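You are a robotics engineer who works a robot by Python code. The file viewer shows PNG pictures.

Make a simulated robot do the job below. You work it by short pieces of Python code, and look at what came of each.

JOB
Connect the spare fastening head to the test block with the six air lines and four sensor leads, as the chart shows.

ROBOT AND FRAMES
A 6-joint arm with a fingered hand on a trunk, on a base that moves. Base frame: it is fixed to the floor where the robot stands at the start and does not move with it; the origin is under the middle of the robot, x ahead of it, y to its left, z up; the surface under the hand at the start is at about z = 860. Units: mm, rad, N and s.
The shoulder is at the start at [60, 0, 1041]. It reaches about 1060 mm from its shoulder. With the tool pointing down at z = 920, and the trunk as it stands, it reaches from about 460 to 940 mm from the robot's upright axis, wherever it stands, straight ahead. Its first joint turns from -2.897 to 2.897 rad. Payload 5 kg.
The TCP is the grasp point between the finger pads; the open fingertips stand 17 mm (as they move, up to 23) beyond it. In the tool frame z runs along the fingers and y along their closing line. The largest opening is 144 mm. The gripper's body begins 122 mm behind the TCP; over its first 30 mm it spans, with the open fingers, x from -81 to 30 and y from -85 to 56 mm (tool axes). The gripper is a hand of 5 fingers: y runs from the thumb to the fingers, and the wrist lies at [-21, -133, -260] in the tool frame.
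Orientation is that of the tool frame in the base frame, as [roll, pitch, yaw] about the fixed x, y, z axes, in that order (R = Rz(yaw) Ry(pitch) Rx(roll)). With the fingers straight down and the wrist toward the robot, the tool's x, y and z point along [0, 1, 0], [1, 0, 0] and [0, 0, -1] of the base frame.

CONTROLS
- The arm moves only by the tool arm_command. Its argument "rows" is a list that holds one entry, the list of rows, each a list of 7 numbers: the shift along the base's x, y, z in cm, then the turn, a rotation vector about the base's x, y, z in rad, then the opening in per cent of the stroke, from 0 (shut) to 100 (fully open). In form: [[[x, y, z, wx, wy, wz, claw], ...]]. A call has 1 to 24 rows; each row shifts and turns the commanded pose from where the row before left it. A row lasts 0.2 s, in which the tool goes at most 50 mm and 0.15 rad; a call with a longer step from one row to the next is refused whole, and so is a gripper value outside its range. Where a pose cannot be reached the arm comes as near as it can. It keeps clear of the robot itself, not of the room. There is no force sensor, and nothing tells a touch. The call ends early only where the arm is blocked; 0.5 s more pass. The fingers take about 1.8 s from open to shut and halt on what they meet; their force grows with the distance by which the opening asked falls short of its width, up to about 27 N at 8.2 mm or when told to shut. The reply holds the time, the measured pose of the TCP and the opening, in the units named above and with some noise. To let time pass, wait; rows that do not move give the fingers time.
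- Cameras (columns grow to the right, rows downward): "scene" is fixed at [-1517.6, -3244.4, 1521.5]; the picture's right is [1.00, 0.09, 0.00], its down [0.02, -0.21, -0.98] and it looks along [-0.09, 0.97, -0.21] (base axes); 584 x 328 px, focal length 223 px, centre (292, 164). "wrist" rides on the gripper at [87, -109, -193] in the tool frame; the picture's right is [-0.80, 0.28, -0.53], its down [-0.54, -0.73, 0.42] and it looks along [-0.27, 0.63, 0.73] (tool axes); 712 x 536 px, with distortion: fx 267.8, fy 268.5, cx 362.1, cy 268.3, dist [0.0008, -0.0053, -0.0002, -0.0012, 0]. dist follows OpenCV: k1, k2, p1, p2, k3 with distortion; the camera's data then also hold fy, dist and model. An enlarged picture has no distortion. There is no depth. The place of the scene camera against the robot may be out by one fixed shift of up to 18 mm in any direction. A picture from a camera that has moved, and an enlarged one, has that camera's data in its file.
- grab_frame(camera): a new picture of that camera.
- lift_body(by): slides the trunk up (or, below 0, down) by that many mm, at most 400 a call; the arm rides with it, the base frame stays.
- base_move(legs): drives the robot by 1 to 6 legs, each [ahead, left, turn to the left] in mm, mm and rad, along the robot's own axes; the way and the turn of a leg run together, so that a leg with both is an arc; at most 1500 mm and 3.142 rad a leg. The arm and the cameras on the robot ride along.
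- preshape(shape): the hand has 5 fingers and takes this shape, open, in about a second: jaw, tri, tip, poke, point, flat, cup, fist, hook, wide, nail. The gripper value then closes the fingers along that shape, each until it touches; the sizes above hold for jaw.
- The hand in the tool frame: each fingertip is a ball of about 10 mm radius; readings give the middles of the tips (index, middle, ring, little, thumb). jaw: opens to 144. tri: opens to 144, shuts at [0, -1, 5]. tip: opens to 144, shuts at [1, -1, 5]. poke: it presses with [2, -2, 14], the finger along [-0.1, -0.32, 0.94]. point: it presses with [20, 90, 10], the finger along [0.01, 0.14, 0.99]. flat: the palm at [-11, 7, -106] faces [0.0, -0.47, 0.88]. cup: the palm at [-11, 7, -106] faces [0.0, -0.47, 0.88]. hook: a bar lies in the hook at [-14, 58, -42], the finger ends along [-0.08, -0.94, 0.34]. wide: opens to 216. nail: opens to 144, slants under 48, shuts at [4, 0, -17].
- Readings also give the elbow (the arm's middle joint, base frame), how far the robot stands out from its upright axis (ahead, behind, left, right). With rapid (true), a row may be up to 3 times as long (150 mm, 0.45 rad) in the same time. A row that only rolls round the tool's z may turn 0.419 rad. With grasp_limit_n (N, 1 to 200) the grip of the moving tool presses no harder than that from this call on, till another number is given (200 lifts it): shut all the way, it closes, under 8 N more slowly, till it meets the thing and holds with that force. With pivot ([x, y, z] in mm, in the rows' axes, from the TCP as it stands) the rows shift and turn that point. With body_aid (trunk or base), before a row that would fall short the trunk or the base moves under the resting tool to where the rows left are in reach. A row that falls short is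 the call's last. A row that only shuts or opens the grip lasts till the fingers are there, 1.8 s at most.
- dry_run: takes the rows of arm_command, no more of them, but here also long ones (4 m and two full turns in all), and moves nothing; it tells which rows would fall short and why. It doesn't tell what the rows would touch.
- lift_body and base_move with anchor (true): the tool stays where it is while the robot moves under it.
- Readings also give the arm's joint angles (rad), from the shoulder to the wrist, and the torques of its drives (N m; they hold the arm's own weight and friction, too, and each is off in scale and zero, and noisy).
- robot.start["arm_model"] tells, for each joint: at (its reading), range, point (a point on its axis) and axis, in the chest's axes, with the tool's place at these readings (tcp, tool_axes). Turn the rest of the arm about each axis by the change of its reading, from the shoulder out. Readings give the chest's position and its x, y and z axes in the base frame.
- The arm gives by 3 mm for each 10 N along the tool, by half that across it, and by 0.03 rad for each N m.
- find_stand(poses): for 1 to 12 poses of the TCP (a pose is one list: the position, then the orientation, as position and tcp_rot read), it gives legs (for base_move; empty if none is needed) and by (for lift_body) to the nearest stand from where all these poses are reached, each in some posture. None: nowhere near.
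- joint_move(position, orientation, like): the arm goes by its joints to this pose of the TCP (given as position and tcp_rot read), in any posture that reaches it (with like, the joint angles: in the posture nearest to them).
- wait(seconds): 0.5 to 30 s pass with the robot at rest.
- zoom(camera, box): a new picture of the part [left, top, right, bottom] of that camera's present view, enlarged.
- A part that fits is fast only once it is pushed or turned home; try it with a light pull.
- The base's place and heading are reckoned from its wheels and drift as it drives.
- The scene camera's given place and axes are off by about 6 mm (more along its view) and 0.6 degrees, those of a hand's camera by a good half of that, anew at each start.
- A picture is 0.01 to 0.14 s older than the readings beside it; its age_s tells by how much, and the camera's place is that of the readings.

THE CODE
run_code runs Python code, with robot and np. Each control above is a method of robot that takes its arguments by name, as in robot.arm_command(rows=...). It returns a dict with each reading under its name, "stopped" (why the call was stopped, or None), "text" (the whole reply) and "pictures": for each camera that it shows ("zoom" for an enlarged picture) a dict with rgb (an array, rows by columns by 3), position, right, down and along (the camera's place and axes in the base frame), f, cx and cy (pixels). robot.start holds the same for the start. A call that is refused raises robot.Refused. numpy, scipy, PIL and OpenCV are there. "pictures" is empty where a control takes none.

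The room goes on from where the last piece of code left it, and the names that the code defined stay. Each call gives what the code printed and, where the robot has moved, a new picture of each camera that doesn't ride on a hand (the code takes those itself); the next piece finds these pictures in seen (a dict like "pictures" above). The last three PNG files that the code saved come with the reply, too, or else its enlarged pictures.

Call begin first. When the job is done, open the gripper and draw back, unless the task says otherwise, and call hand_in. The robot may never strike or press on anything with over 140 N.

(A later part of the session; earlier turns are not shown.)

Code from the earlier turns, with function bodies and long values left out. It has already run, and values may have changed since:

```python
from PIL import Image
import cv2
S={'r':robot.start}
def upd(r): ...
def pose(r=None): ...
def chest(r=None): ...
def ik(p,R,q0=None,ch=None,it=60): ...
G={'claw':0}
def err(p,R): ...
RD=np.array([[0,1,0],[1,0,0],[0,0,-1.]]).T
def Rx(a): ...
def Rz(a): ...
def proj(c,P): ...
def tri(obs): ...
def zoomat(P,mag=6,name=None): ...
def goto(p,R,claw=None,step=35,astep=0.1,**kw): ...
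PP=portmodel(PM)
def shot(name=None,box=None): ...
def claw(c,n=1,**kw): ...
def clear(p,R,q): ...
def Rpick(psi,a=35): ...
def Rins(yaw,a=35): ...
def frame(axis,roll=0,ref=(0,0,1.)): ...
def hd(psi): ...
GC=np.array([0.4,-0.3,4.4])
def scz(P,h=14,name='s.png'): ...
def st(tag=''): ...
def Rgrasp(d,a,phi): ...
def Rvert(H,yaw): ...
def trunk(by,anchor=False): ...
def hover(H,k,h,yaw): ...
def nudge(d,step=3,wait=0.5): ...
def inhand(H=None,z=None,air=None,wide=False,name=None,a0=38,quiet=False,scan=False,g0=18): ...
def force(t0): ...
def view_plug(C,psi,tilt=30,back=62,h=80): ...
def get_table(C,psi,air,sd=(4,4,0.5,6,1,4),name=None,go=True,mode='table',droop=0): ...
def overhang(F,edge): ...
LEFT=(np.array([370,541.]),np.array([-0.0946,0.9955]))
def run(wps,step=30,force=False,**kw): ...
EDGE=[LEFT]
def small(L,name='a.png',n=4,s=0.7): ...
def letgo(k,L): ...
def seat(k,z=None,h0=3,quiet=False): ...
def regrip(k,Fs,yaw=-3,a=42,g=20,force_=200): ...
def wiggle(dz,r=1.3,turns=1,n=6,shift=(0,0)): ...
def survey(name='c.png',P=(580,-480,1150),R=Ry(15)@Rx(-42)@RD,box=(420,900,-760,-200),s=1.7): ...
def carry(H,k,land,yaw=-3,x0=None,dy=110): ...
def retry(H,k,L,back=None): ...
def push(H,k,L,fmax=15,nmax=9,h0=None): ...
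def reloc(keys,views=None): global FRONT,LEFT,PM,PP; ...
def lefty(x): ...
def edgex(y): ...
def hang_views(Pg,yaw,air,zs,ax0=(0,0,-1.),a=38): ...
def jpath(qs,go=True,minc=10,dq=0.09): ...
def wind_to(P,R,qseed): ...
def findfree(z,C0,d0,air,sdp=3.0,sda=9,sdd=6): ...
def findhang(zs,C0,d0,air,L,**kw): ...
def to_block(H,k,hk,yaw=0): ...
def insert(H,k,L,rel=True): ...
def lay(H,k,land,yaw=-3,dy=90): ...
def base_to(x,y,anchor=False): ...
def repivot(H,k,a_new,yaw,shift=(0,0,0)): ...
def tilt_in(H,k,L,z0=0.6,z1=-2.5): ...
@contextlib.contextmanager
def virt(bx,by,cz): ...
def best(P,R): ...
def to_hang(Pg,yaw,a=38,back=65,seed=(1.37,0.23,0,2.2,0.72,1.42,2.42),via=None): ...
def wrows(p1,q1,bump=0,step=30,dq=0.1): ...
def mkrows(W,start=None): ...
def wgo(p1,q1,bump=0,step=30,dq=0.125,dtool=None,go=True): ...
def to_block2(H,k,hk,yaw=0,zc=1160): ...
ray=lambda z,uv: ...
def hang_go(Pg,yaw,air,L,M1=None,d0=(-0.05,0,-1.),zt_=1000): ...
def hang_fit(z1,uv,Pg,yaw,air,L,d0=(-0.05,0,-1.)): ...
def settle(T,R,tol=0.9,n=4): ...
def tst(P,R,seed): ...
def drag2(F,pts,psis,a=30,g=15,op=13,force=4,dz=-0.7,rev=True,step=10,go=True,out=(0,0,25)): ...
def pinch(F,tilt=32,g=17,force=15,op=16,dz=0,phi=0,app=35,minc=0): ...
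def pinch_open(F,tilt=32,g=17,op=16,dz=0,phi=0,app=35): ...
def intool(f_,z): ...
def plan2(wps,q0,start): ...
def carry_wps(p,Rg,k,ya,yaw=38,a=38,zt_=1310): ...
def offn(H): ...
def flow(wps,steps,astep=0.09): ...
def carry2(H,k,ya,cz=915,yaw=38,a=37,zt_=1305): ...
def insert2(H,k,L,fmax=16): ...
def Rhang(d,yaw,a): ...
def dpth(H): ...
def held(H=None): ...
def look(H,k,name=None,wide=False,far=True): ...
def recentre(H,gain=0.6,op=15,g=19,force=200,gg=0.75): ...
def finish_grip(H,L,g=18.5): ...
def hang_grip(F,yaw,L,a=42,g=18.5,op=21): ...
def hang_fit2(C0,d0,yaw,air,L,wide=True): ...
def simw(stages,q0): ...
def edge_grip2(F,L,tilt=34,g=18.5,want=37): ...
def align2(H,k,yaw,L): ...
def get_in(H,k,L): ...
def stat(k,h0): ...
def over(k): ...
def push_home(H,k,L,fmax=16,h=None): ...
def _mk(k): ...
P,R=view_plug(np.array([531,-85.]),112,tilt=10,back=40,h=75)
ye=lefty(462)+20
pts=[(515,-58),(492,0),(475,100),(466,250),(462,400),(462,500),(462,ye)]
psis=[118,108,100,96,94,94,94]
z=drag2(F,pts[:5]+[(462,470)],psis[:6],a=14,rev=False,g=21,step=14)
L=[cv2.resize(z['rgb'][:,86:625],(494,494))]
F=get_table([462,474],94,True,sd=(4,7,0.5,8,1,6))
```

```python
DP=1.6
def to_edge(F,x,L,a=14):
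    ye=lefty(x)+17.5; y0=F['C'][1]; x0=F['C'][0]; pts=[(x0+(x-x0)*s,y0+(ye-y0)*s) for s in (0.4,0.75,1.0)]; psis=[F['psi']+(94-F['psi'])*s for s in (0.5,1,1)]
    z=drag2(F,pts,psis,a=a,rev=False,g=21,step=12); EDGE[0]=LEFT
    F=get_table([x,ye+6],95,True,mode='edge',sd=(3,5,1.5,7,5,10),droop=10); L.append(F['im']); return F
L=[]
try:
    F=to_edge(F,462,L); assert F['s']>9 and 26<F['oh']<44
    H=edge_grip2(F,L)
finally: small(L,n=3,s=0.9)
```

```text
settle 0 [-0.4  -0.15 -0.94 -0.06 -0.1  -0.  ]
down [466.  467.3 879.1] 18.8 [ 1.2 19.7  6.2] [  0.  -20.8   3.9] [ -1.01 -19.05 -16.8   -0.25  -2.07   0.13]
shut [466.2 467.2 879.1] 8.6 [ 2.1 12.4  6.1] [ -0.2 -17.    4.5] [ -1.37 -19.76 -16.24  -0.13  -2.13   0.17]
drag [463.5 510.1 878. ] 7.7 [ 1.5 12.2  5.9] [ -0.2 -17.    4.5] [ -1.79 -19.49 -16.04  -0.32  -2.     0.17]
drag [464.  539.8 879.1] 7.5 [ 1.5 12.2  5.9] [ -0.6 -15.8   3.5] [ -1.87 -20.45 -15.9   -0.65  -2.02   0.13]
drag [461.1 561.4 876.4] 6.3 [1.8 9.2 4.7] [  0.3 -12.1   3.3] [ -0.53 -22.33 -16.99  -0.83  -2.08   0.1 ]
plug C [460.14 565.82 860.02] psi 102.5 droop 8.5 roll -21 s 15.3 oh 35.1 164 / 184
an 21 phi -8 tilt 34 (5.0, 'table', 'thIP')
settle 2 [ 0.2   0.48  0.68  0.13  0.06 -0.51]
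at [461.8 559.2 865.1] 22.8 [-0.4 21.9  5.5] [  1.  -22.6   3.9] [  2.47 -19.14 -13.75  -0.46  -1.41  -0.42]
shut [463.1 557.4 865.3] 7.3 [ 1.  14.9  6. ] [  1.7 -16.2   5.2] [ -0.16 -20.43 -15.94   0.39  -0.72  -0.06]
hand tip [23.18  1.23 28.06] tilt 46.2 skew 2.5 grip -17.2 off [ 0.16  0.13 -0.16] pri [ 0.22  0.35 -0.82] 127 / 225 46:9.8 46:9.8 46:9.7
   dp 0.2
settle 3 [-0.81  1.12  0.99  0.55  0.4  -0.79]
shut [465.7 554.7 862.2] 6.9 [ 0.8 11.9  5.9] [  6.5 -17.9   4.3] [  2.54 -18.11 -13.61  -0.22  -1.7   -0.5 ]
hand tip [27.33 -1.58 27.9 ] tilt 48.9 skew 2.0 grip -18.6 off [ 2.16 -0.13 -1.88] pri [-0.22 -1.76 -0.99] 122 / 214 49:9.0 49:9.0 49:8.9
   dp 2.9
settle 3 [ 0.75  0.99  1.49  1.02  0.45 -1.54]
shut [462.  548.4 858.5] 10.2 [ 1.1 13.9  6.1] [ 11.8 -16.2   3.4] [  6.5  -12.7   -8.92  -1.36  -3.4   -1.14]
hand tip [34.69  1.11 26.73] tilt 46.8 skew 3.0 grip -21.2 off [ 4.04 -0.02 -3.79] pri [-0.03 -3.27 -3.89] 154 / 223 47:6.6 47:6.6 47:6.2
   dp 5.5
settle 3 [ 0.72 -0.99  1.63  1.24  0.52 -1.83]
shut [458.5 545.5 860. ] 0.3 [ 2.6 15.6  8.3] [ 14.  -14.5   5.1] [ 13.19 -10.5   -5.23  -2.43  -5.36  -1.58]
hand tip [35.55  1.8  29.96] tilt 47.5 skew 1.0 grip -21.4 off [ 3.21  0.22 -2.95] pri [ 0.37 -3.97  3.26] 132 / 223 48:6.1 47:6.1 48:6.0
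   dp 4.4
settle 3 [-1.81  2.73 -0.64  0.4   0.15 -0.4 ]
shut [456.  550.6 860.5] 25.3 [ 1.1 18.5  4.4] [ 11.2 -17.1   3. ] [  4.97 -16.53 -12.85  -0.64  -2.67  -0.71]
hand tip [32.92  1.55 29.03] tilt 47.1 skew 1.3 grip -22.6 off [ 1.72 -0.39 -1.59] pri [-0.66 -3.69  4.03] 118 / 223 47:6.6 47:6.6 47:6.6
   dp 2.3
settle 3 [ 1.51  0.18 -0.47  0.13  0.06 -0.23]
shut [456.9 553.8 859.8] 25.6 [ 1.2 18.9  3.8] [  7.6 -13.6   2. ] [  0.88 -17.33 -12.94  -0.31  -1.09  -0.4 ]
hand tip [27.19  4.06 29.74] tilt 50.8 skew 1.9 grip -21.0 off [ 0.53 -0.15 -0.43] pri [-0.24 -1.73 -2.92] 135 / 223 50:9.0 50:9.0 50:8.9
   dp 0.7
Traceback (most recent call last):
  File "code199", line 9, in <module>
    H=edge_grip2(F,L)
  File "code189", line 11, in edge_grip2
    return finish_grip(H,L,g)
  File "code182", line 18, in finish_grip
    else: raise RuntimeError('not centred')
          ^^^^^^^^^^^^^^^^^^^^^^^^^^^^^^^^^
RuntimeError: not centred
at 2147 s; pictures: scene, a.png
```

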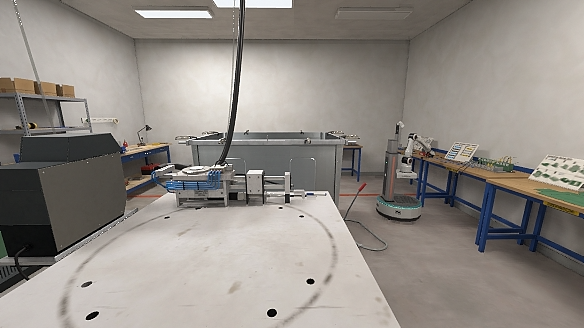

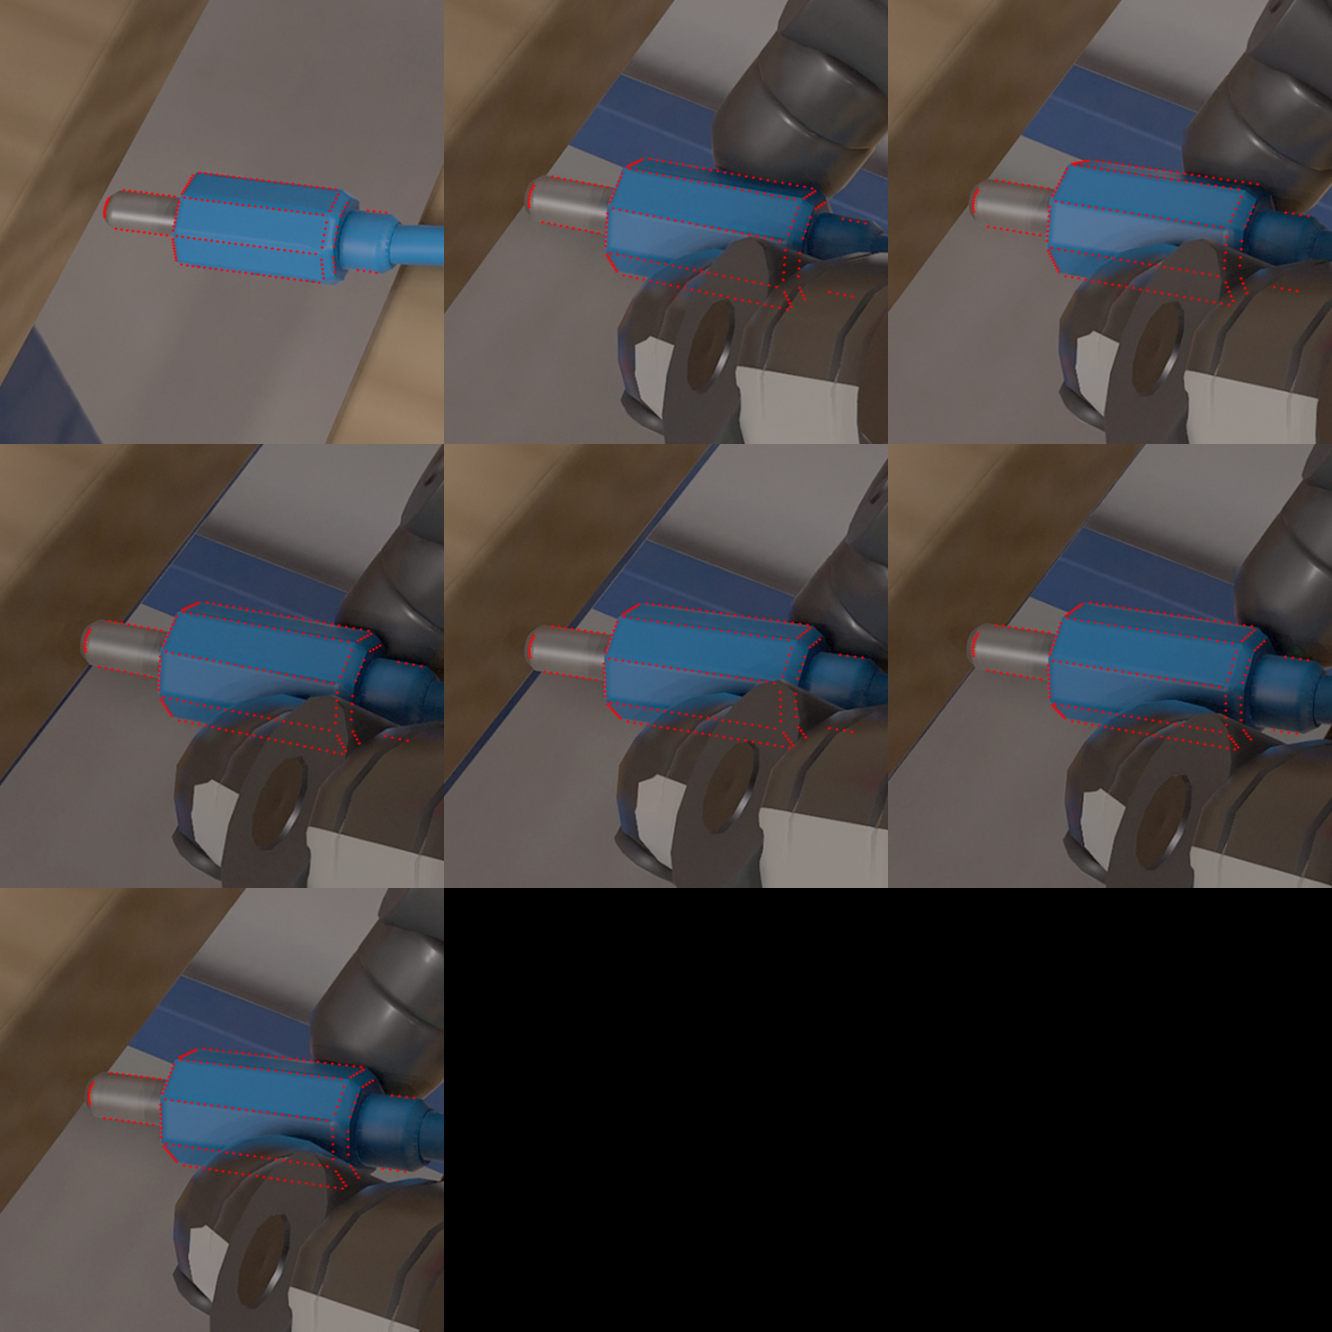

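```python
p,R=pose(); print(G['cmd'][0]-p); Rc=G['cmd'][1]
claw(18,grasp_limit_n=5); goto(p+[0,2,4],Rc,step=3); goto(p+[0,-2,35],Rc,step=8); st()
def settle(T,R,tol=0.9,n=4):
    t0=np.array(S['r']['joint torques']); c0=G['cmd'][0].copy()
    for i in range(n):
        e=err(T,R)[:3]
        if np.linalg.norm(e)<tol: break
        if np.linalg.norm(G['cmd'][0]-e*0.8-c0)>6 or np.linalg.norm(force(t0))>6: print('settle stopped',e,force(t0)); goto(c0,G['cmd'][1],step=3); raise RuntimeError('contact?')
        nudge(-e*0.8,step=3)
    print('settle',i,err(T,R)[:3],'cmd',G['cmd'][0]-pose()[0])
F=get_table([458,563],102,True,mode='edge',sd=(4,5,1.5,7,5,14),droop=10,name='a.png')
```

```text
[-1.37 -2.35 -1.86]
 [456.2 552.6 895.3] 24.6 [ 1.9 17.1  4.3] [  8.4 -15.4   1.2] [ -1.22 -19.71 -17.02   0.66  -0.84   0.02]
plug C [456.33 551.52 866.12] psi 109.0 droop 6.8 roll 22 s -0.0 oh 21.3 47 / 192
at 2152 s; pictures: scene, a.png
```

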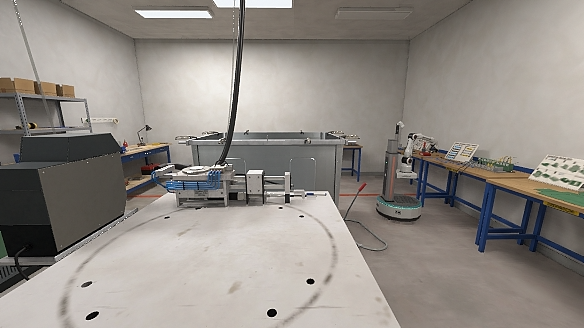

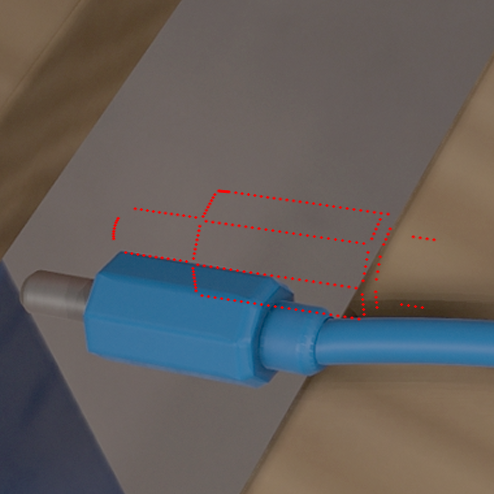

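```python
st(); claw(30,n=2,grasp_limit_n=200); st(); claw(17,n=2); st()
z=zoomat([452,565,860],6); Image.fromarray(z['rgb']).save('b.png')
F=get_table([444,565],103,True,mode='edge',sd=(5,5,1.5,7,5,14),droop=10,name='a.png'); st()
```

```text
[479.5 505.3 947.6] 25.9 [ 1.4 23.5  6.1] [  0.7 -23.4   4. ] [ -1.46 -20.59 -17.17   0.72  -1.71   0.06]
 [479.5 505.3 947.6] 41.6 [ 0.  31.   5.9] [  0.7 -33.4   3.7] [ -1.13 -20.5  -17.44   0.71  -1.65   0.06]
 [479.5 505.3 947.6] 22.6 [ 1.1 21.   5.3] [  0.  -22.3   3.8] [ -1.16 -20.62 -17.27   0.69  -1.62   0.1 ]
plug C [444.84 561.77 862.86] psi 108.5 droop 5.3 roll -16 s 13.8 oh 32.7 167 / 194
 [467.2 506.5 947.8] 22.6 [ 0.9 22.4  5.3] [  0.2 -25.    4. ] [ -1.2  -19.59 -17.56   0.72  -1.58   0.04]
at 2156 s; pictures: scene, b.png, a.png
```

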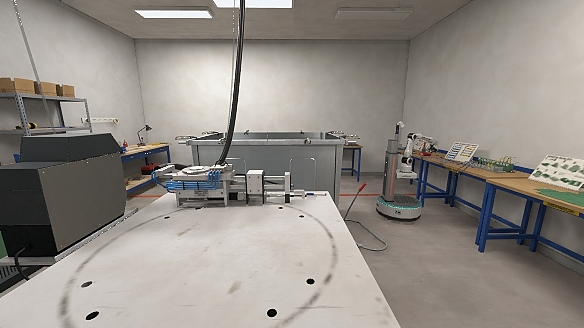

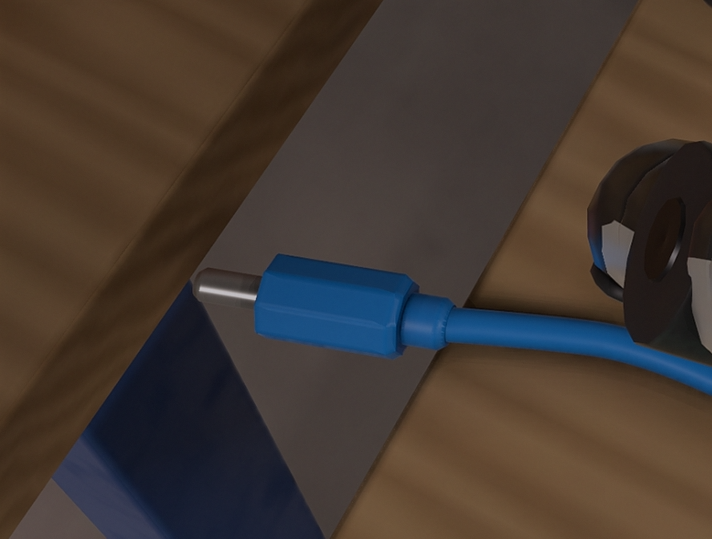

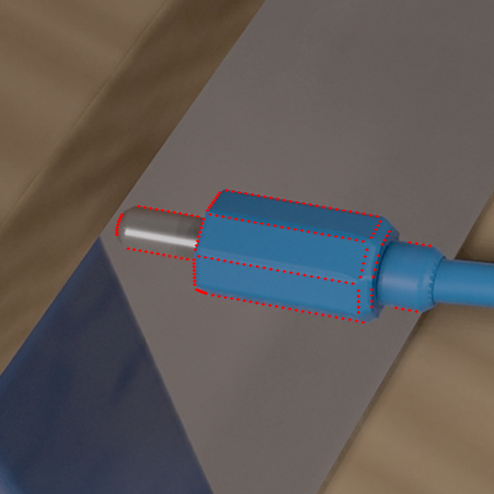

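```python
def edge_grip2(F,L,tilt=34,g=18.5):
    d=F['M'][:,2]; R=Rgrasp(d,tilt+F['droop'],0); y=F['M'].T@R[:,1]; an=(np.degrees(np.arctan2(y[1],y[0]))+22.5)%45-22.5; phi=-float(np.clip(an,-6,2))
    sk=np.arccos(min(1,F['ax'][:2]@EDGE[0][1])); need=14/np.cos(sk)+22*np.tan(sk); want=min(41.5,g+need+2.5)
    g1=float(np.clip(F['oh']-need,9,g))
    for tl in (tilt,tilt-2,tilt-4,tilt-6):
        R=Rgrasp(d,tl+F['droop'],phi); T=F['O']-g1*d-R@GC; c=clear(T,R,ik(T,R)[0])[0]
        if c[0]>=3: break
    print('an %.0f phi %.0f tilt %.0f need %.1f g1 %.1f'%(an,phi,tl,need,g1),c)
    T,R=pinch_open(F,tilt=tl,g=g1,dz=0.3,phi=phi,app=25); claw(0,n=2,grasp_limit_n=5); st('shut'); held()
    if F['oh']<want-2:
        goto(G['cmd'][0]+(want-F['oh'])*F['ax']+[0,0,-1.5],R,step=3); upd(robot.wait(seconds=0.5))
    H=inhand(air=F['air'],a0=tl+F['droop'],g0=g1); L.append(H['im']); print('   dp %.1f'%dpth(H))
    return finish_grip(H,L,g)
def finish_grip(H,L,g=18.5):
    for i in range(5):
        if abs(dpth(H)-DP)<1.5 and abs(abs(H['g'])-g)<2.3: break
        H=recentre(H,0.45,force=5,g=g); L.append(H['im'])
        if abs(S['r']['fingertips'][4][0]-S['r']['fingertips'][0][0])>4.5: raise RuntimeError('finger pushed aside')
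    else: raise RuntimeError('not centred')
    claw(0,n=2,grasp_limit_n=200); st('full'); held(); H=inhand(H); print('   dp %.1f'%dpth(H)); L.append(H['im']); return H
L=[]
try: H=edge_grip2(F,L)
finally: small(L,n=3,s=0.9)
```

```text
an 16 phi -2 tilt 34 need 20.0 g1 12.7 (12.0, 'table', 'thIP')
settle 2 [1.6  0.29 0.03] cmd [-2.02 -1.92  0.27]
at [447.1 560.7 866.5] 21.1 [ 0.7 21.1  6.2] [  0.2 -22.9   3.5] [ -1.21 -21.54 -16.41   0.83  -0.75   0.07]
shut [447.1 560.6 866.6] 7.9 [ 0.1 14.4  6.9] [ -1.2 -15.9   3.8] [ -1.42 -21.35 -16.49   0.83  -0.7    0.05]
hand tip [20.67 -1.2  21.47] tilt 40.4 skew -1.8 grip -12.4 off [ 0.97 -0.01 -1.14] pri [-0.02  0.82 -0.97] 108 / 227 40:9.5 40:9.4 40:9.4
   dp 1.5
settle 1 [-0.27  0.01  0.12] cmd [-0.13 -0.67 -0.53]
shut [444.7 564.2 864.9] 0.0 [2.1 9.1 6.2] [ 0.4 -8.4  4.8] [ -1.03 -21.32 -16.4    0.82  -0.76  -0.01]
Traceback (most recent call last):
  File "code202", line 13, in edge_grip2
    return finish_grip(H,L,g)
  File "code202", line 17, in finish_grip
    H=recentre(H,0.45,force=5,g=g); L.append(H['im'])
  File "code182", line 13, in recentre
    held(); H=inhand(air=H['air'],a0=H['tilt'],g0=g); print('   dp %.1f'%dpth(H)); return H
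    ~~~~^^
  File "code182", line 5, in held
    if gap<23.5 or (H is not None and H['s']<3.0): raise RuntimeError('plug lost or unclear: gap %.1f s %.1f'%(gap,-1 if H is None else H['s']))
                                                   ^^^^^^^^^^^^^^^^^^^^^^^^^^^^^^^^^^^^^^^^^^^^^^^^^^^^^^^^^^^^^^^^^^^^^^^^^^^^^^^^^^^^^^^^^^^^^
RuntimeError: plug lost or unclear: gap 17.5 s -1.0
at 2172 s; pictures: scene, a.png
```

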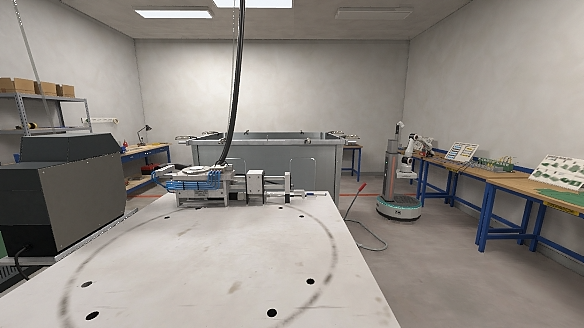

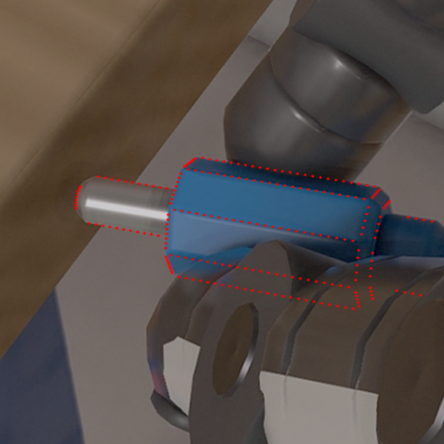

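```python
claw(17); goto(G['cmd'][0]+[3,-10,30],G['cmd'][1],step=8)
F=get_table([442,570],108,True,mode='edge',sd=(4,4,2.5,6,6,14),droop=13,name='a.png')
```

```text
plug C [450.81 568.65 856.57] psi 88.0 droop 14.5 roll 7 s 11.8 oh 38.3 117 / 221
at 2177 s; pictures: scene, a.png
```

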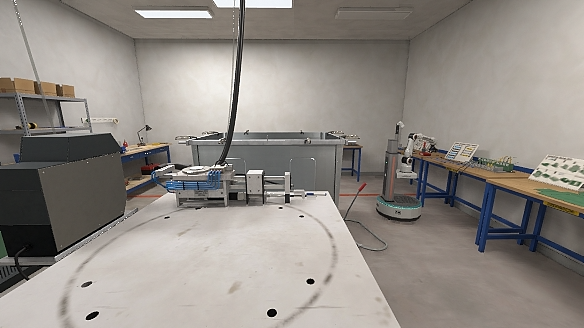

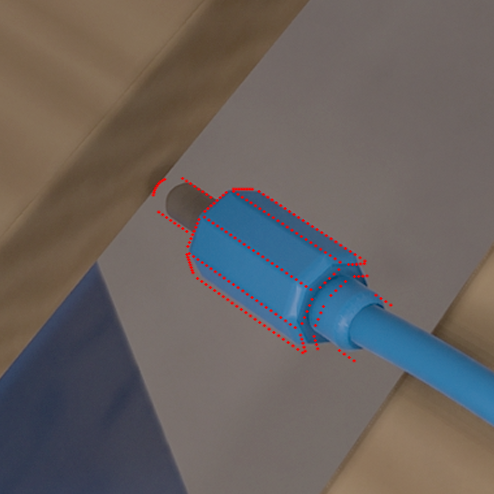

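```python
def fit2(C0,psi,droop,air,L):
    d0=np.r_[hd(psi)[:2]*np.cos(np.radians(droop)),-np.sin(np.radians(droop))]; Fs=[]
    for ps,tl,back,h in ((psi-8,8,60,58),(psi+18,22,62,62)):
        run([view_plug(np.array(C0,float),ps,tilt=tl,back=back,h=h)]); upd(robot.wait(seconds=0.5))
        f_=findfree(zoomat(C0,6),np.array(C0,float),d0,air,sdp=3,sda=8,sdd=6); Fs.append(f_); L.append(f_['im']); print('view',f_['C'],f_['M'][:,2],'s %.1f'%f_['s'])
        if f_['s']>7: C0=f_['C']; d0=f_['M'][:,2]
    C,e=tri([(f['z'],proj(f['z'],f['C'])) for f in Fs]); w=np.array([max(f['s'],1)**2 for f in Fs]); w/=w.sum()
    Cm=sum(wi*(f['C']+4.5*(f['z']['position']-f['C'])/np.linalg.norm(f['z']['position']-f['C'])) for wi,f in zip(w,Fs)); d=sum(wi*f['M'][:,2] for wi,f in zip(w,Fs)); d/=np.linalg.norm(d)
    Cf=0.35*C+0.65*Cm; F=dict(C=Cf,O=Cf+14*d,M=frame(d,0,Fs[int(w.argmax())]['M'][:,1]),air=air,s=min(f['s'] for f in Fs))
    F['psi']=np.degrees(np.arctan2(d[1],d[0]))%360; F['droop']=-np.degrees(np.arcsin(d[2])); F['ax']=hd(F['psi']); F['oh']=overhang(F,EDGE[0])
    print('tri',C,np.array(e),'size',Cm,'final',Cf,'psi %.1f droop %.1f oh %.1f'%(F['psi'],F['droop'],F['oh']),'axis z at edge %.1f'%(F['O'][2]+F['oh']*np.tan(np.radians(F['droop']))))
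    return F
L=[]; F=fit2([451,569,851],87,26,True,L); small(L,n=2,s=1)
```

```text
view [453.97 570.63 846.85] [ 0.07  0.92 -0.38] s 15.2
view [454.03 573.23 842.11] [ 0.07  0.92 -0.38] s 15.5
tri [451.73 570.86 851.59] [0.47 0.47] size [452.61 571.53 848.63] final [452.3  571.29 849.67] psi 85.6 droop 22.5 oh 40.4 axis z at edge 861.0
at 2182 s; pictures: scene, a.png
```

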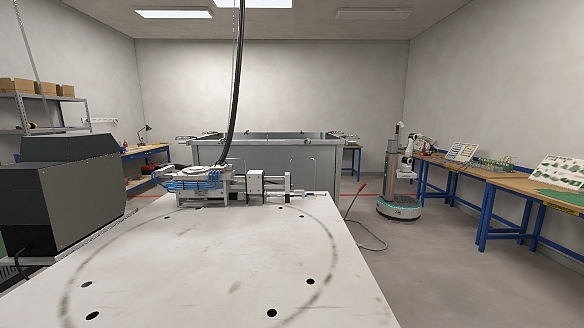

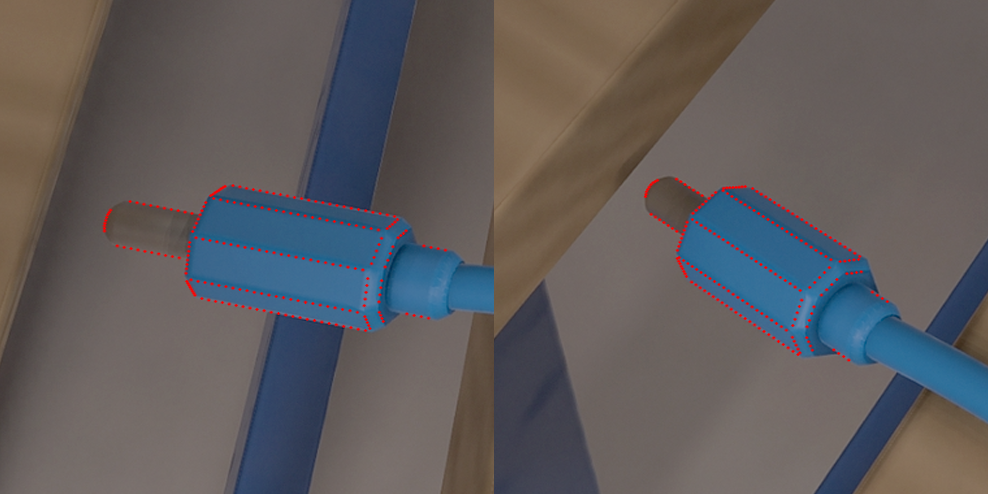

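```python
F['C']=np.array([452.1,571.1,851.0]); F['O']=F['C']+14*F['M'][:,2]; L=[]
try: H=edge_grip2(F,L,tilt=25)
finally:
    if L: small(L,n=3,s=0.9)
```

```text
an -1 phi 1 tilt 25 need 17.5 g1 18.5 (6.0, 'table', 'thIP')
settle 1 [ 0.36  0.39 -0.24] cmd [ 0.05 -1.02 -0.46]
at [452.3 565.1 856.6] 21.4 [ 0.2 21.4  6.1] [ -0.1 -21.9   3.9] [ -1.28 -21.42 -16.75  -0.77  -2.11   0.09]
shut [452.3 565.1 856.6] 5.9 [ 2.6 13.   6.8] [ -0.1 -17.1   3.7] [ -1.22 -21.22 -16.62  -0.77  -2.08   0.07]
hand tip [20.15 -3.22 29.6 ] tilt 48.9 skew -3.8 grip -16.6 off [-1.29  0.45  1.17] pri [0.76 0.88 0.01] 103 / 216 49:9.9 48:9.8 50:9.8
   dp -1.7
settle 3 [-0.04 -0.5  -0.8 ] cmd [0.29 0.34 0.65]
shut [452.2 562.7 855. ] 5.3 [ 1.4 13.4  6.8] [ -0.4 -17.9   5.1] [ -1.25 -21.15 -16.72  -0.78  -2.09   0.1 ]
hand tip [25.36 -3.27 29.01] tilt 46.1 skew -2.8 grip -19.7 off [ 1.38  0.26 -1.31] pri [ 0.43 -0.01 -0.44] 146 / 225 47:12.1 47:12.1 45:12.1
   dp 1.9
full [452.2 562.7 854.9] 4.6 [ 2.2 12.5  6.3] [  0.4 -16.2   4.2] [ -1.33 -21.31 -16.55  -0.74  -2.17   0.1 ]
hand tip [25.72 -5.65 28.23] tilt 46.9 skew -7.7 grip -19.5 off [ 1.58  0.33 -1.41] pri [ 0.55 -1.53 -1.21] 146 / 225 47:12.5 47:12.5 47:12.3
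   dp 2.1
at 2197 s; pictures: scene, a.png
```

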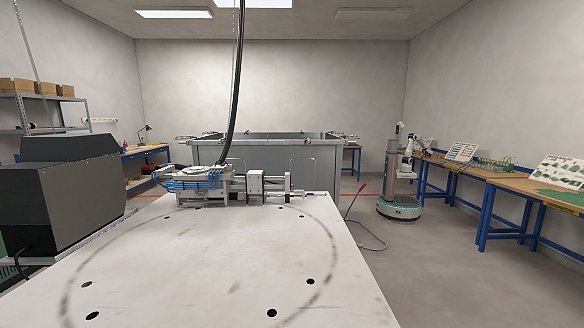

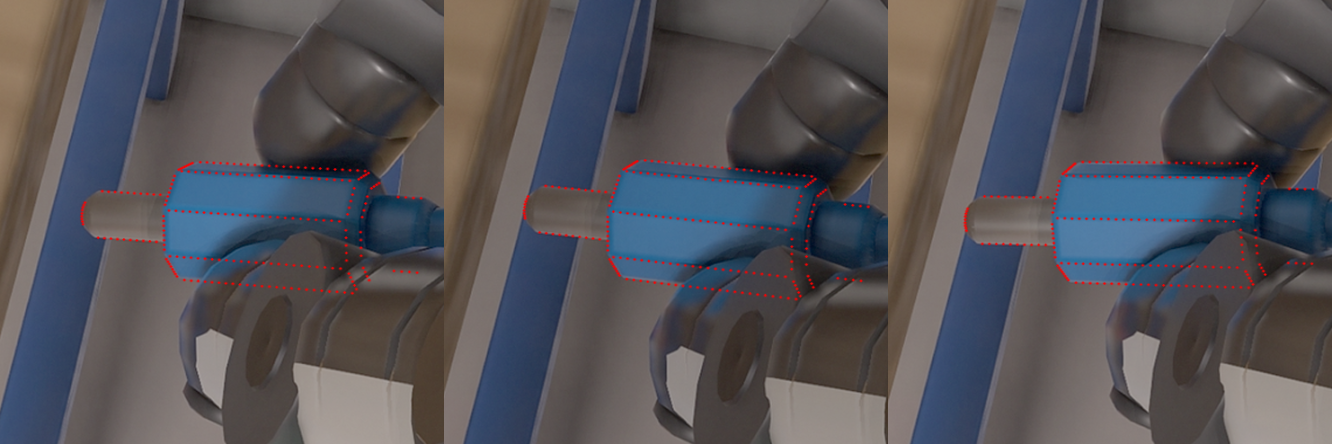

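```python
p,Rg=pose(); b=S['r']['robot x, y, heading']; q=np.array(S['r']['joint angles'])
for cz in (900,915,940):
    with virt(b[0],b[1],cz):
        pg=p+[0,0,cz-880]; qg,e=ik(pg,Rg,q)
        for yaw in (5,15,25):
            print(cz,yaw,plan2(carry_wps(pg-[0,0,30],Rg,'D',-40,yaw=yaw,a=37,zt_=1305)+[(PP['D']+[0,0,25],Rins(yaw,37))],qg,(pg,Rg)))
```

```text
900 5 err 0 m6 0.58 j2 -0.38 lim 0.58 jump 0.24 end6 0.64
900 15 err 0 m6 0.41 j2 -0.38 lim 0.58 jump 0.24 end6 0.41
900 25 err 0 m6 0.23 j2 -0.38 lim 0.58 jump 0.24 end6 0.23
915 5 err 0 m6 0.58 j2 -0.39 lim 0.55 jump 0.22 end6 0.62
915 15 err 0 m6 0.38 j2 -0.39 lim 0.55 jump 0.22 end6 0.38
915 25 err 0 m6 0.19 j2 -0.39 lim 0.55 jump 0.22 end6 0.19
940 5 err 0 m6 0.58 j2 -0.40 lim 0.49 jump 0.20 end6 0.60
940 15 err 0 m6 0.35 j2 -0.40 lim 0.49 jump 0.20 end6 0.35
940 25 err 0 m6 0.14 j2 -0.40 lim 0.49 jump 0.20 end6 0.14
at 2197 s; pictures: none, as the robot has not moved
```

```python
zq=carry2(H,'D',-45,cz=905,yaw=12,a=37); held()
H=inhand(H,wide=True); print('dp',dpth(H)); small([H['im']],n=1,s=1); shot('w.png'); scz(np.array([560,-200,900.]),h=20,name='s.png')
```

```text
chest [-111.3, 148.5, 902.0] [452.2 563.5 878.5]
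hand tip [28.89 -3.66 24.59] tilt 37.4 skew -4.2 grip -19.8 off [ 0.91  0.1  -1.18] pri [ 0.16 -0.26  0.09] 131 / 218 36:12.3 36:12.2 36:12.2
dp 1.4907479649466033
at 2216 s; pictures: scene, a.png, w.png, s.png
```

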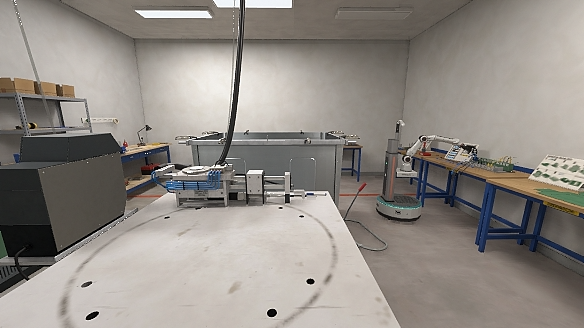

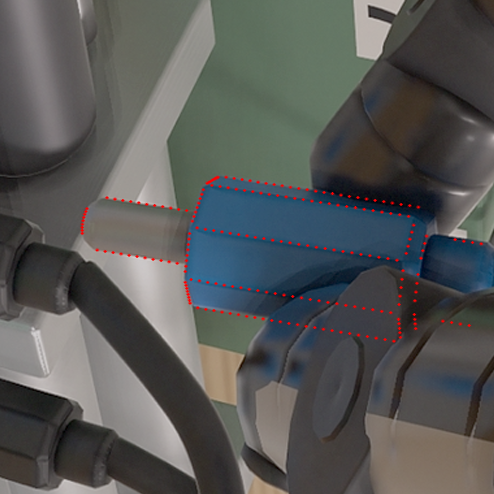

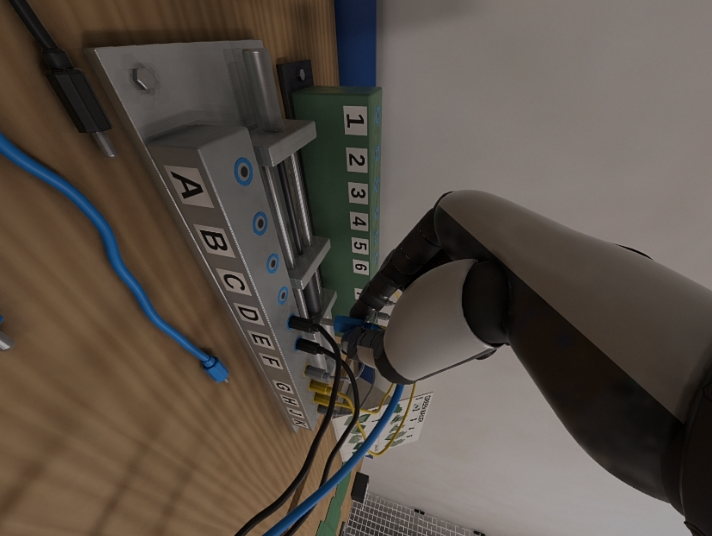

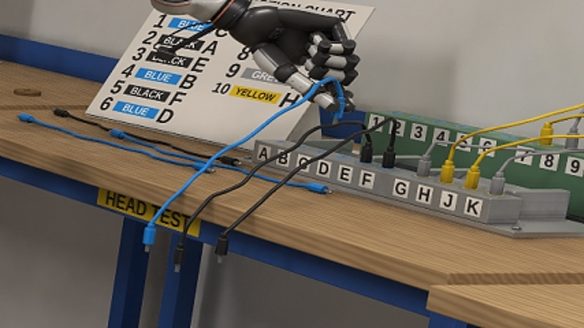

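```python
def align2(H,k,yaw,L):
    R=Rvert(H,yaw); T=PP[k]+[0,0,-13]-R@H['tip']; c=clear(T,R,ik(T,R)[0]); print(c[:2]); assert c[0][0]>2
    hover(H,k,8,yaw); H=look(H,k,wide=True,far=False)
    for it in range(5):
        assert 24<H['tilt']<62
        e=H['e']
        if np.hypot(*H['d'][:2])>np.radians(7.5):
            p,R0=G['cmd']; R=Rvert(H,yaw); tip=p+R0@H['tip']+[-e[0]*0.9,-e[1]*0.9,5-e[2]]; goto(tip-R@H['tip'],R,step=6,astep=0.06); upd(robot.wait(seconds=0.5))
        else: nudge([-e[0]*0.9,-e[1]*0.9,3.0-e[2]])
        H=look(H,k,far=False); e=H['e']
        if abs(e@H['l'])<1.0 and abs(e@H['v'])<1.8 and np.hypot(*H['d'][:2])<np.radians(9): break
    L.append(H['im']); return H
def plug_in(H,k,yaw):
    L=[]; ok=False
    try:
        H=align2(H,k,yaw,L); H,ok=get_in(H,k,L); print('entered',ok)
        if ok: ok=push_home(H,k,L); print('home',ok)
    finally:
        if L: small(L,n=3,s=0.9)
    return H,ok
H,ok=plug_in(H,'D',12)
```

```text
[(12.0, 'head', 'idxmid'), (74.0, 'table', 'thIP')]
hand tip [30.35 -2.1  23.87] tilt 34.9 skew -0.9 grip -20.1 off [ 0.63  0.11 -0.9 ] pri [ 0.18  0.16 -0.29] 110 / 227 35:8.5 35:8.5 34:8.4
rings [('D', np.float64(0.94)), ('C', np.float64(0.9))] dx [-0.24 -0.64 -0.12] [ 0.05 -0.01 -0.  ] res 0.25252824991427913
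tip-port [2.82 1.58 7.34] depth 0.63 lat 3.17 lean [2.7  3.19]
   dp 1.1 s 8.5
hand tip [31.66 -4.41 21.14] tilt 32.2 skew -3.8 grip -19.5 off [ 1.34  0.6  -2.04] pri [ 1.    1.16 -0.38] 116 / 229 32:9.5 32:9.4 34:9.4
rings [('D', np.float64(0.85)), ('C', np.float64(0.89))] dx [-1.01 -0.89 -0.03] [ 0.1  -0.08  0.01] res 0.2230413189372734
tip-port [-3.3   2.85  3.77] depth -4.31 lat -0.60 lean [-0.7   5.19]
   dp 2.4 s 9.5
hand tip [29.96 -2.83 23.95] tilt 32.9 skew -2.2 grip -20.2 off [ 0.21  0.46 -0.29] pri [ 0.76  0.35 -0.2 ] 135 / 229 33:10.9 33:10.9 33:10.7
rings [('D', np.float64(0.88)), ('C', np.float64(0.97))] dx [-0.4  -0.07 -0.45] [-0.03 -0.02 -0.02] res 0.4411413491800028
tip-port [ 2.51 -3.32  2.37] depth 4.16 lat -0.29 lean [1.04 4.89]
   dp 0.4 s 10.9
hand tip [30.44 -2.41 23.51] tilt 32.4 skew -1.2 grip -20.2 off [ 0.34  0.72 -0.51] pri [ 1.2   0.36 -0.14] 136 / 229 32:11.1 32:11.0 33:11.0
rings [('D', np.float64(0.92)), ('C', np.float64(0.93))] dx [-0.03 -0.32 -0.1 ] [ 0.03  0.01 -0.01] res 0.25402866477587643
tip-port [0.78 0.71 3.42] depth -0.02 lat 1.06 lean [1.97 5.6 ]
   dp 0.6 s 11.1
hand tip [30.34 -2.62 23.56] tilt 32.0 skew -1.6 grip -20.4 off [ 0.3   0.5  -0.46] pri [ 0.83  0.54 -0.02] 137 / 229 32:10.4 32:10.4 32:10.3
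rings [('D', np.float64(0.88)), ('C', np.float64(0.92))] dx [ 0.31 -0.07 -0.25] [-0.02  0.05 -0.03] res 0.3713751964273423
tip-port [-0.2   0.05  3.23] depth -0.17 lat -0.12 lean [1.43 5.85]
   dp 0.5 s 10.4
free [ 716.3 -153.1  952.8] 3.7 [ 1.7 11.7  6.4] [ -0.2 -16.8   5. ] [ -1.41 -29.69 -18.07  -0.95  -1.41   0.32]
in [ 716.9 -152.4  946.5] 3.7 [ 1.7 11.7  6.4] [ -0.1 -16.4   5.1] [ -1.45 -26.81 -15.66  -0.52  -0.96   0.45]
F [ 0.75 -0.33  3.57]
hand tip [30.21 -3.59 22.56] tilt 31.3 skew -3.3 grip -19.7 off [ 0.49  0.33 -0.77] pri [ 0.55 -0.21 -0.35] 130 / 229 31:11.7 31:11.6 31:11.6
rings [('D', np.float64(0.79)), ('C', np.float64(0.88))] dx [-0.26 -0.15 -0.57] [-0.03  0.   -0.04] res 0.7046289774617283
tip-port [-0.74 -0.14 -1.  ] depth -0.39 lat -0.65 lean [-0.24  6.15]
   dp 0.9 s 11.7
in [ 717.6 -153.1  947.5] 3.7 [ 1.7 11.7  6.4] [ -1.3 -17.4   3.7] [ -1.78 -26.11 -15.03  -0.39  -0.83   0.52]
F [ 1.02 -0.86  4.44]
hand tip [30.05 -4.07 22.16] tilt 31.8 skew -3.8 grip -20.2 off [ 0.66  0.68 -0.98] pri [ 1.14  0.86 -0.64] 128 / 229 31:11.4 31:11.4 30:11.2
rings [('D', np.float64(0.79)), ('C', np.float64(0.92))] dx [-0.71 -0.03 -0.52] [-0.03 -0.04 -0.03] res 0.5461912732573888
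tip-port [-0.26  0.18 -0.99] depth -0.31 lat -0.07 lean [-0.63  5.48]
   dp 1.2 s 11.4
in [ 718.4 -152.   947.3] 3.5 [ 2.8 11.6  5.8] [ -1.4 -17.    4.1] [ -1.54 -26.24 -14.91  -0.4   -0.82   0.51]
F [ 1.77 -0.83  4.33]
hand tip [30.47 -5.18 22.16] tilt 31.7 skew -6.6 grip -20.3 off [ 0.61  1.07 -0.76] pri [1.78 0.22 0.74] 139 / 229 32:11.0 32:10.9 32:10.9
rings [('D', np.float64(0.85)), ('C', np.float64(0.86))] dx [-0.65 -0.09 -0.57] [-0.04 -0.04 -0.02] res 0.5922757898857973
tip-port [-1.05  0.18 -0.95] depth -0.83 lat -0.67 lean [-3.32  5.02]
   dp 1.0 s 11.0
in [ 720.  -153.1  949.4] 3.4 [ 2.8 11.6  5.8] [  2.6 -17.3   5. ] [ -1.62 -24.72 -13.96  -0.25  -0.76   0.53]
F [ 1.08 -0.67  6.14]
hand tip [32.48 -0.48 21.1 ] tilt 29.9 skew 1.8 grip -19.5 off [ 0.59  0.91 -1.09] pri [1.51 0.48 0.56] 129 / 229 30:10.8 30:10.7 30:10.7
rings [('D', np.float64(0.76)), ('C', np.float64(0.92))] dx [-0.31 -0.14 -0.39] [-0.03 -0.03 -0.01] res 0.5246582897425002
tip-port [ 3.88  3.23 -0.43] depth 0.09 lat 5.05 lean [4.45 8.47]
   dp 1.2 s 10.8
in [ 715.7 -156.1  946.1] 3.6 [ 3.  12.1  6. ] [  2.6 -17.3   5. ] [ -0.86 -28.32 -16.12  -0.71  -0.85   0.38]
F [ 3.11 -0.46  1.85]
hand tip [32.12 -0.54 21.71] tilt 32.0 skew 1.5 grip -19.3 off [ 0.92  0.78 -1.51] pri [1.3  0.57 0.22] 132 / 229 31:9.6 31:9.6 32:9.5
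rings [('D', np.float64(0.79)), ('C', np.float64(0.71))] dx [-0.56  0.25 -0.21] [-0.03 -0.04 -0.02] res 0.42572399405578243
tip-port [ 0.68 -0.62 -3.07] depth 0.92 lat 0.09 lean [4.6  6.57]
   dp 1.8 s 9.6
entered True
over [-2.54 -5.8 ]
over [-1.01 -2.87]
gap 6.2 top [ 1.21 -1.29] over [0.43 0.14] s 7.2 F [ 2.49 -3.51  2.71] z 941.9
gap 5.3 top [ 0.95 -0.85] over [-0.45 -0.67] s 7.2 F [ 2.37 -4.15  5.28] z 939.9
gap 4.4 top [ 0.18 -0.09] over [ 0.26 -2.03] s 6.9 F [ 3.46 -3.95  8.26] z 938.7
gap -1.1 top [-0.09 -1.36] over [0.86 0.77] s 5.6 F [ 4.85 -5.86  8.67] z 934.7
gap -1.0 top [-0.26 -1.03] over [0.11 0.96] s 5.4 F [ 5.75 -7.64 12.68] z 933.8
pull 934.3:1.8 934.5:1.2 934.6:-0.3 936.5:-2.6
seat D gap -0.1 xy [ 0.09 -0.33] lean [ 0.45 -1.19] s 10.6
home True
at 2281 s; pictures: scene, a.png
```

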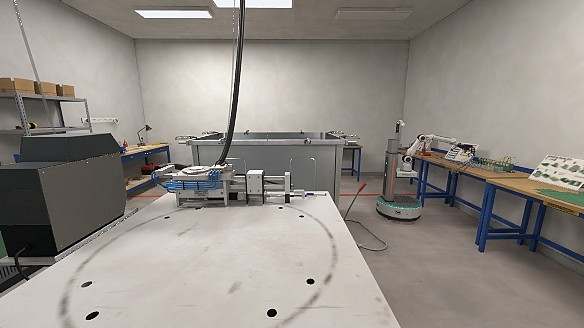

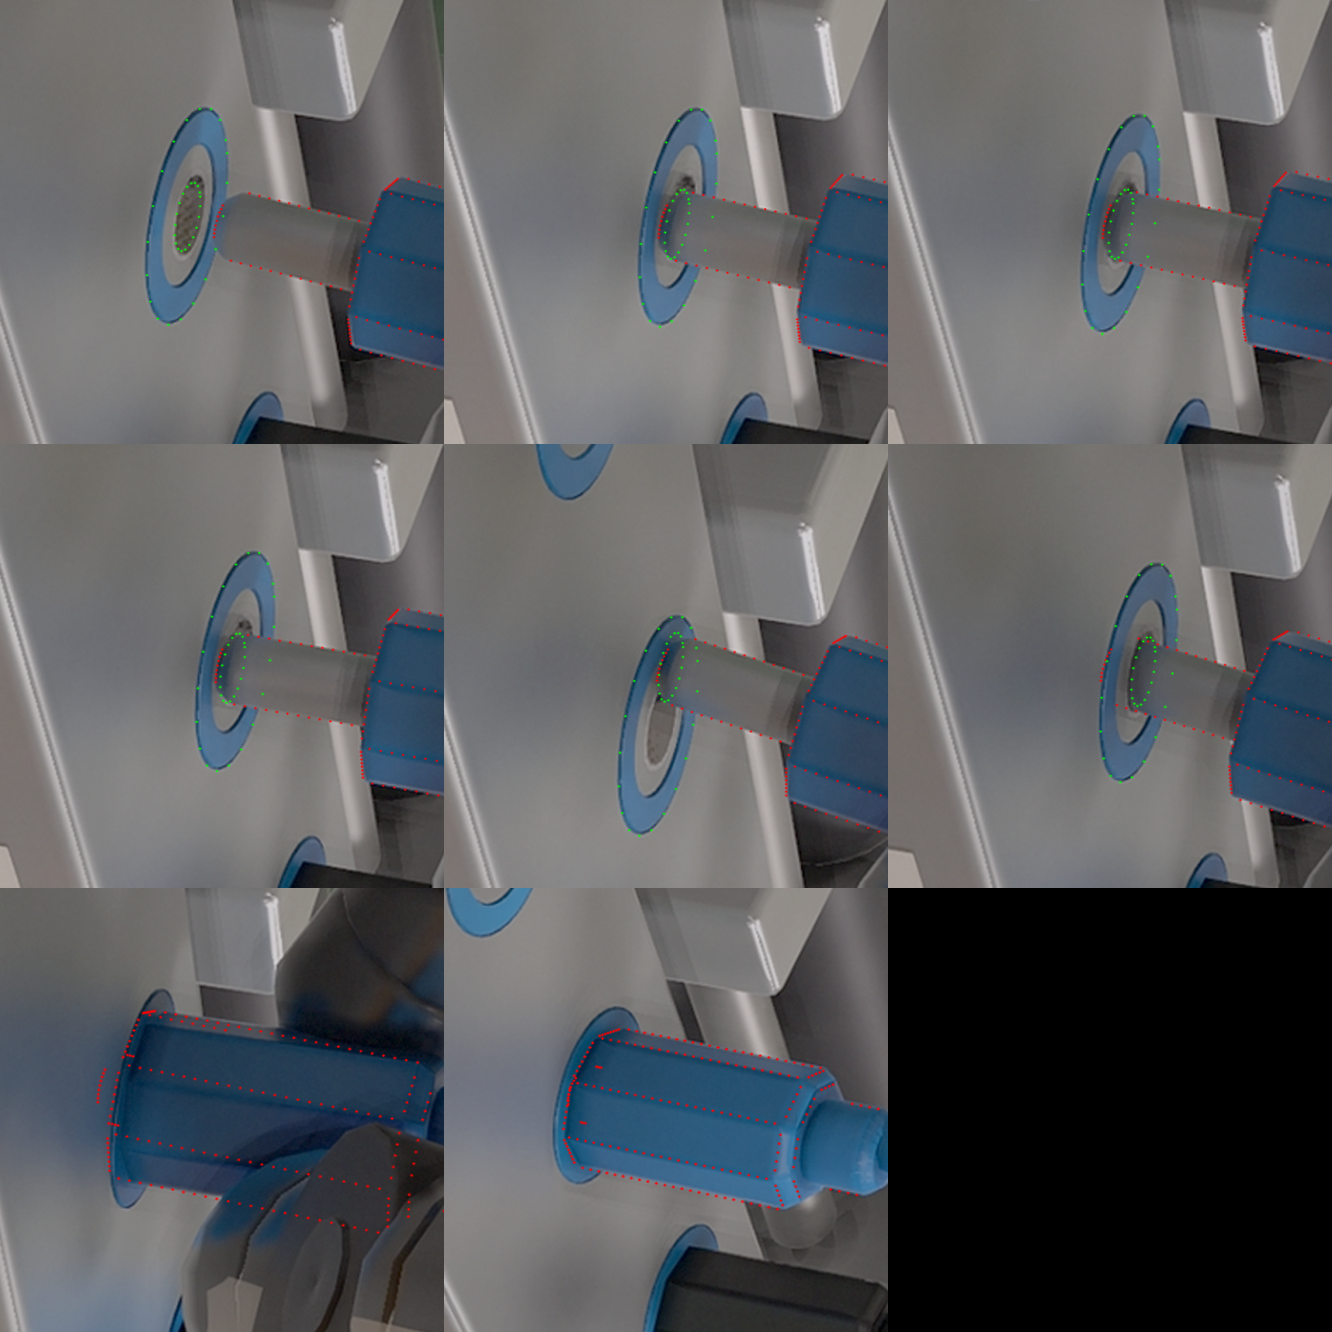

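```python
p,R=G['cmd']; run([(p+[-40,30,110],R),(np.array([540,120,1120.]),Rins(10,65))])
Rg=Rpick(96,32)
for b in ((-118,149,905),(-140,200,905),(-140,260,905),(-150,320,905)):
    with virt(*b):
        print(b)
        for k,ya,x in (('C',45,520),('B',130,520),('A',215,560)):
            pg=np.array([x,lefty(x)+17,890.]); qg,e=ik(pg,Rg,[-0.5,0.1,0,2,0,0.3,0.5])
            yaw={'C':10,'B':3,'A':-3}[k]
            print('   ',k,'q6 %.2f'%qg[5],plan2(carry_wps(pg-[0,0,30],Rg,k,ya,yaw=yaw,zt_=1305)+[(PP[k]+[0,0,25],Rins(yaw,36))],qg,(pg,Rg)))
```

```text
(-118, 149, 905)
    C q6 0.42 err 0 m6 0.51 j2 -0.37 lim 0.57 jump 0.21 end6 0.57
    B q6 0.42 err 0 m6 0.51 j2 -0.33 lim 0.50 jump 0.20 end6 0.81
    A q6 0.47 err 13 m6 0.56 j2 -0.25 lim 0.29 jump 0.25 end6 1.03
(-140, 200, 905)
    C q6 0.47 err 0 m6 0.53 j2 -0.33 lim 0.52 jump 0.23 end6 0.53
    B q6 0.47 err 0 m6 0.56 j2 -0.31 lim 0.44 jump 0.21 end6 0.76
    A q6 0.52 err 12 m6 0.61 j2 -0.26 lim 0.32 jump 0.21 end6 0.97
(-140, 260, 905)
    C q6 0.53 err 0 m6 0.47 j2 -0.33 lim 0.48 jump 0.24 end6 0.47
    B q6 0.53 err 0 m6 0.62 j2 -0.34 lim 0.51 jump 0.22 end6 0.68
    A q6 0.57 err 0 m6 0.66 j2 -0.31 lim 0.36 jump 0.23 end6 0.88
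(-150, 320, 905)
    C q6 0.62 err 1037 m6 0.71 j2 0.06 lim 0.00 jump 1.19 end6 2.86
    B q6 0.62 err 0 m6 0.64 j2 -0.32 lim 0.41 jump 0.24 end6 0.64
    A q6 0.66 err 0 m6 0.74 j2 -0.32 lim 0.39 jump 0.22 end6 0.82
at 2285 s; pictures: scene
```

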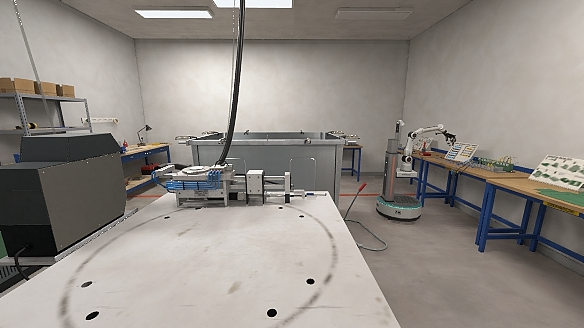

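```python
d2=survey('b.png',P=(540,250,1200),R=Rz(20)@Rx(-15)@RD,box=(380,780,-120,620),s=1.3)
trunk(880-chest()[0][2],False)
P,R=view_plug(np.array([541,421.]),93); run([(P+[0,0,70],R)])
F=get_table([541,421],92,True,name='a.png')
```

```text
chest [-111.1, 147.3, 880.2] [ 539.3  249.3 1174. ]
plug C [540.57 417.93 867.01] psi 94.0 droop 0.0 roll -2 s 18.0 oh 0.0 190 / 227
at 2293 s; pictures: scene, b.png, a.png
```

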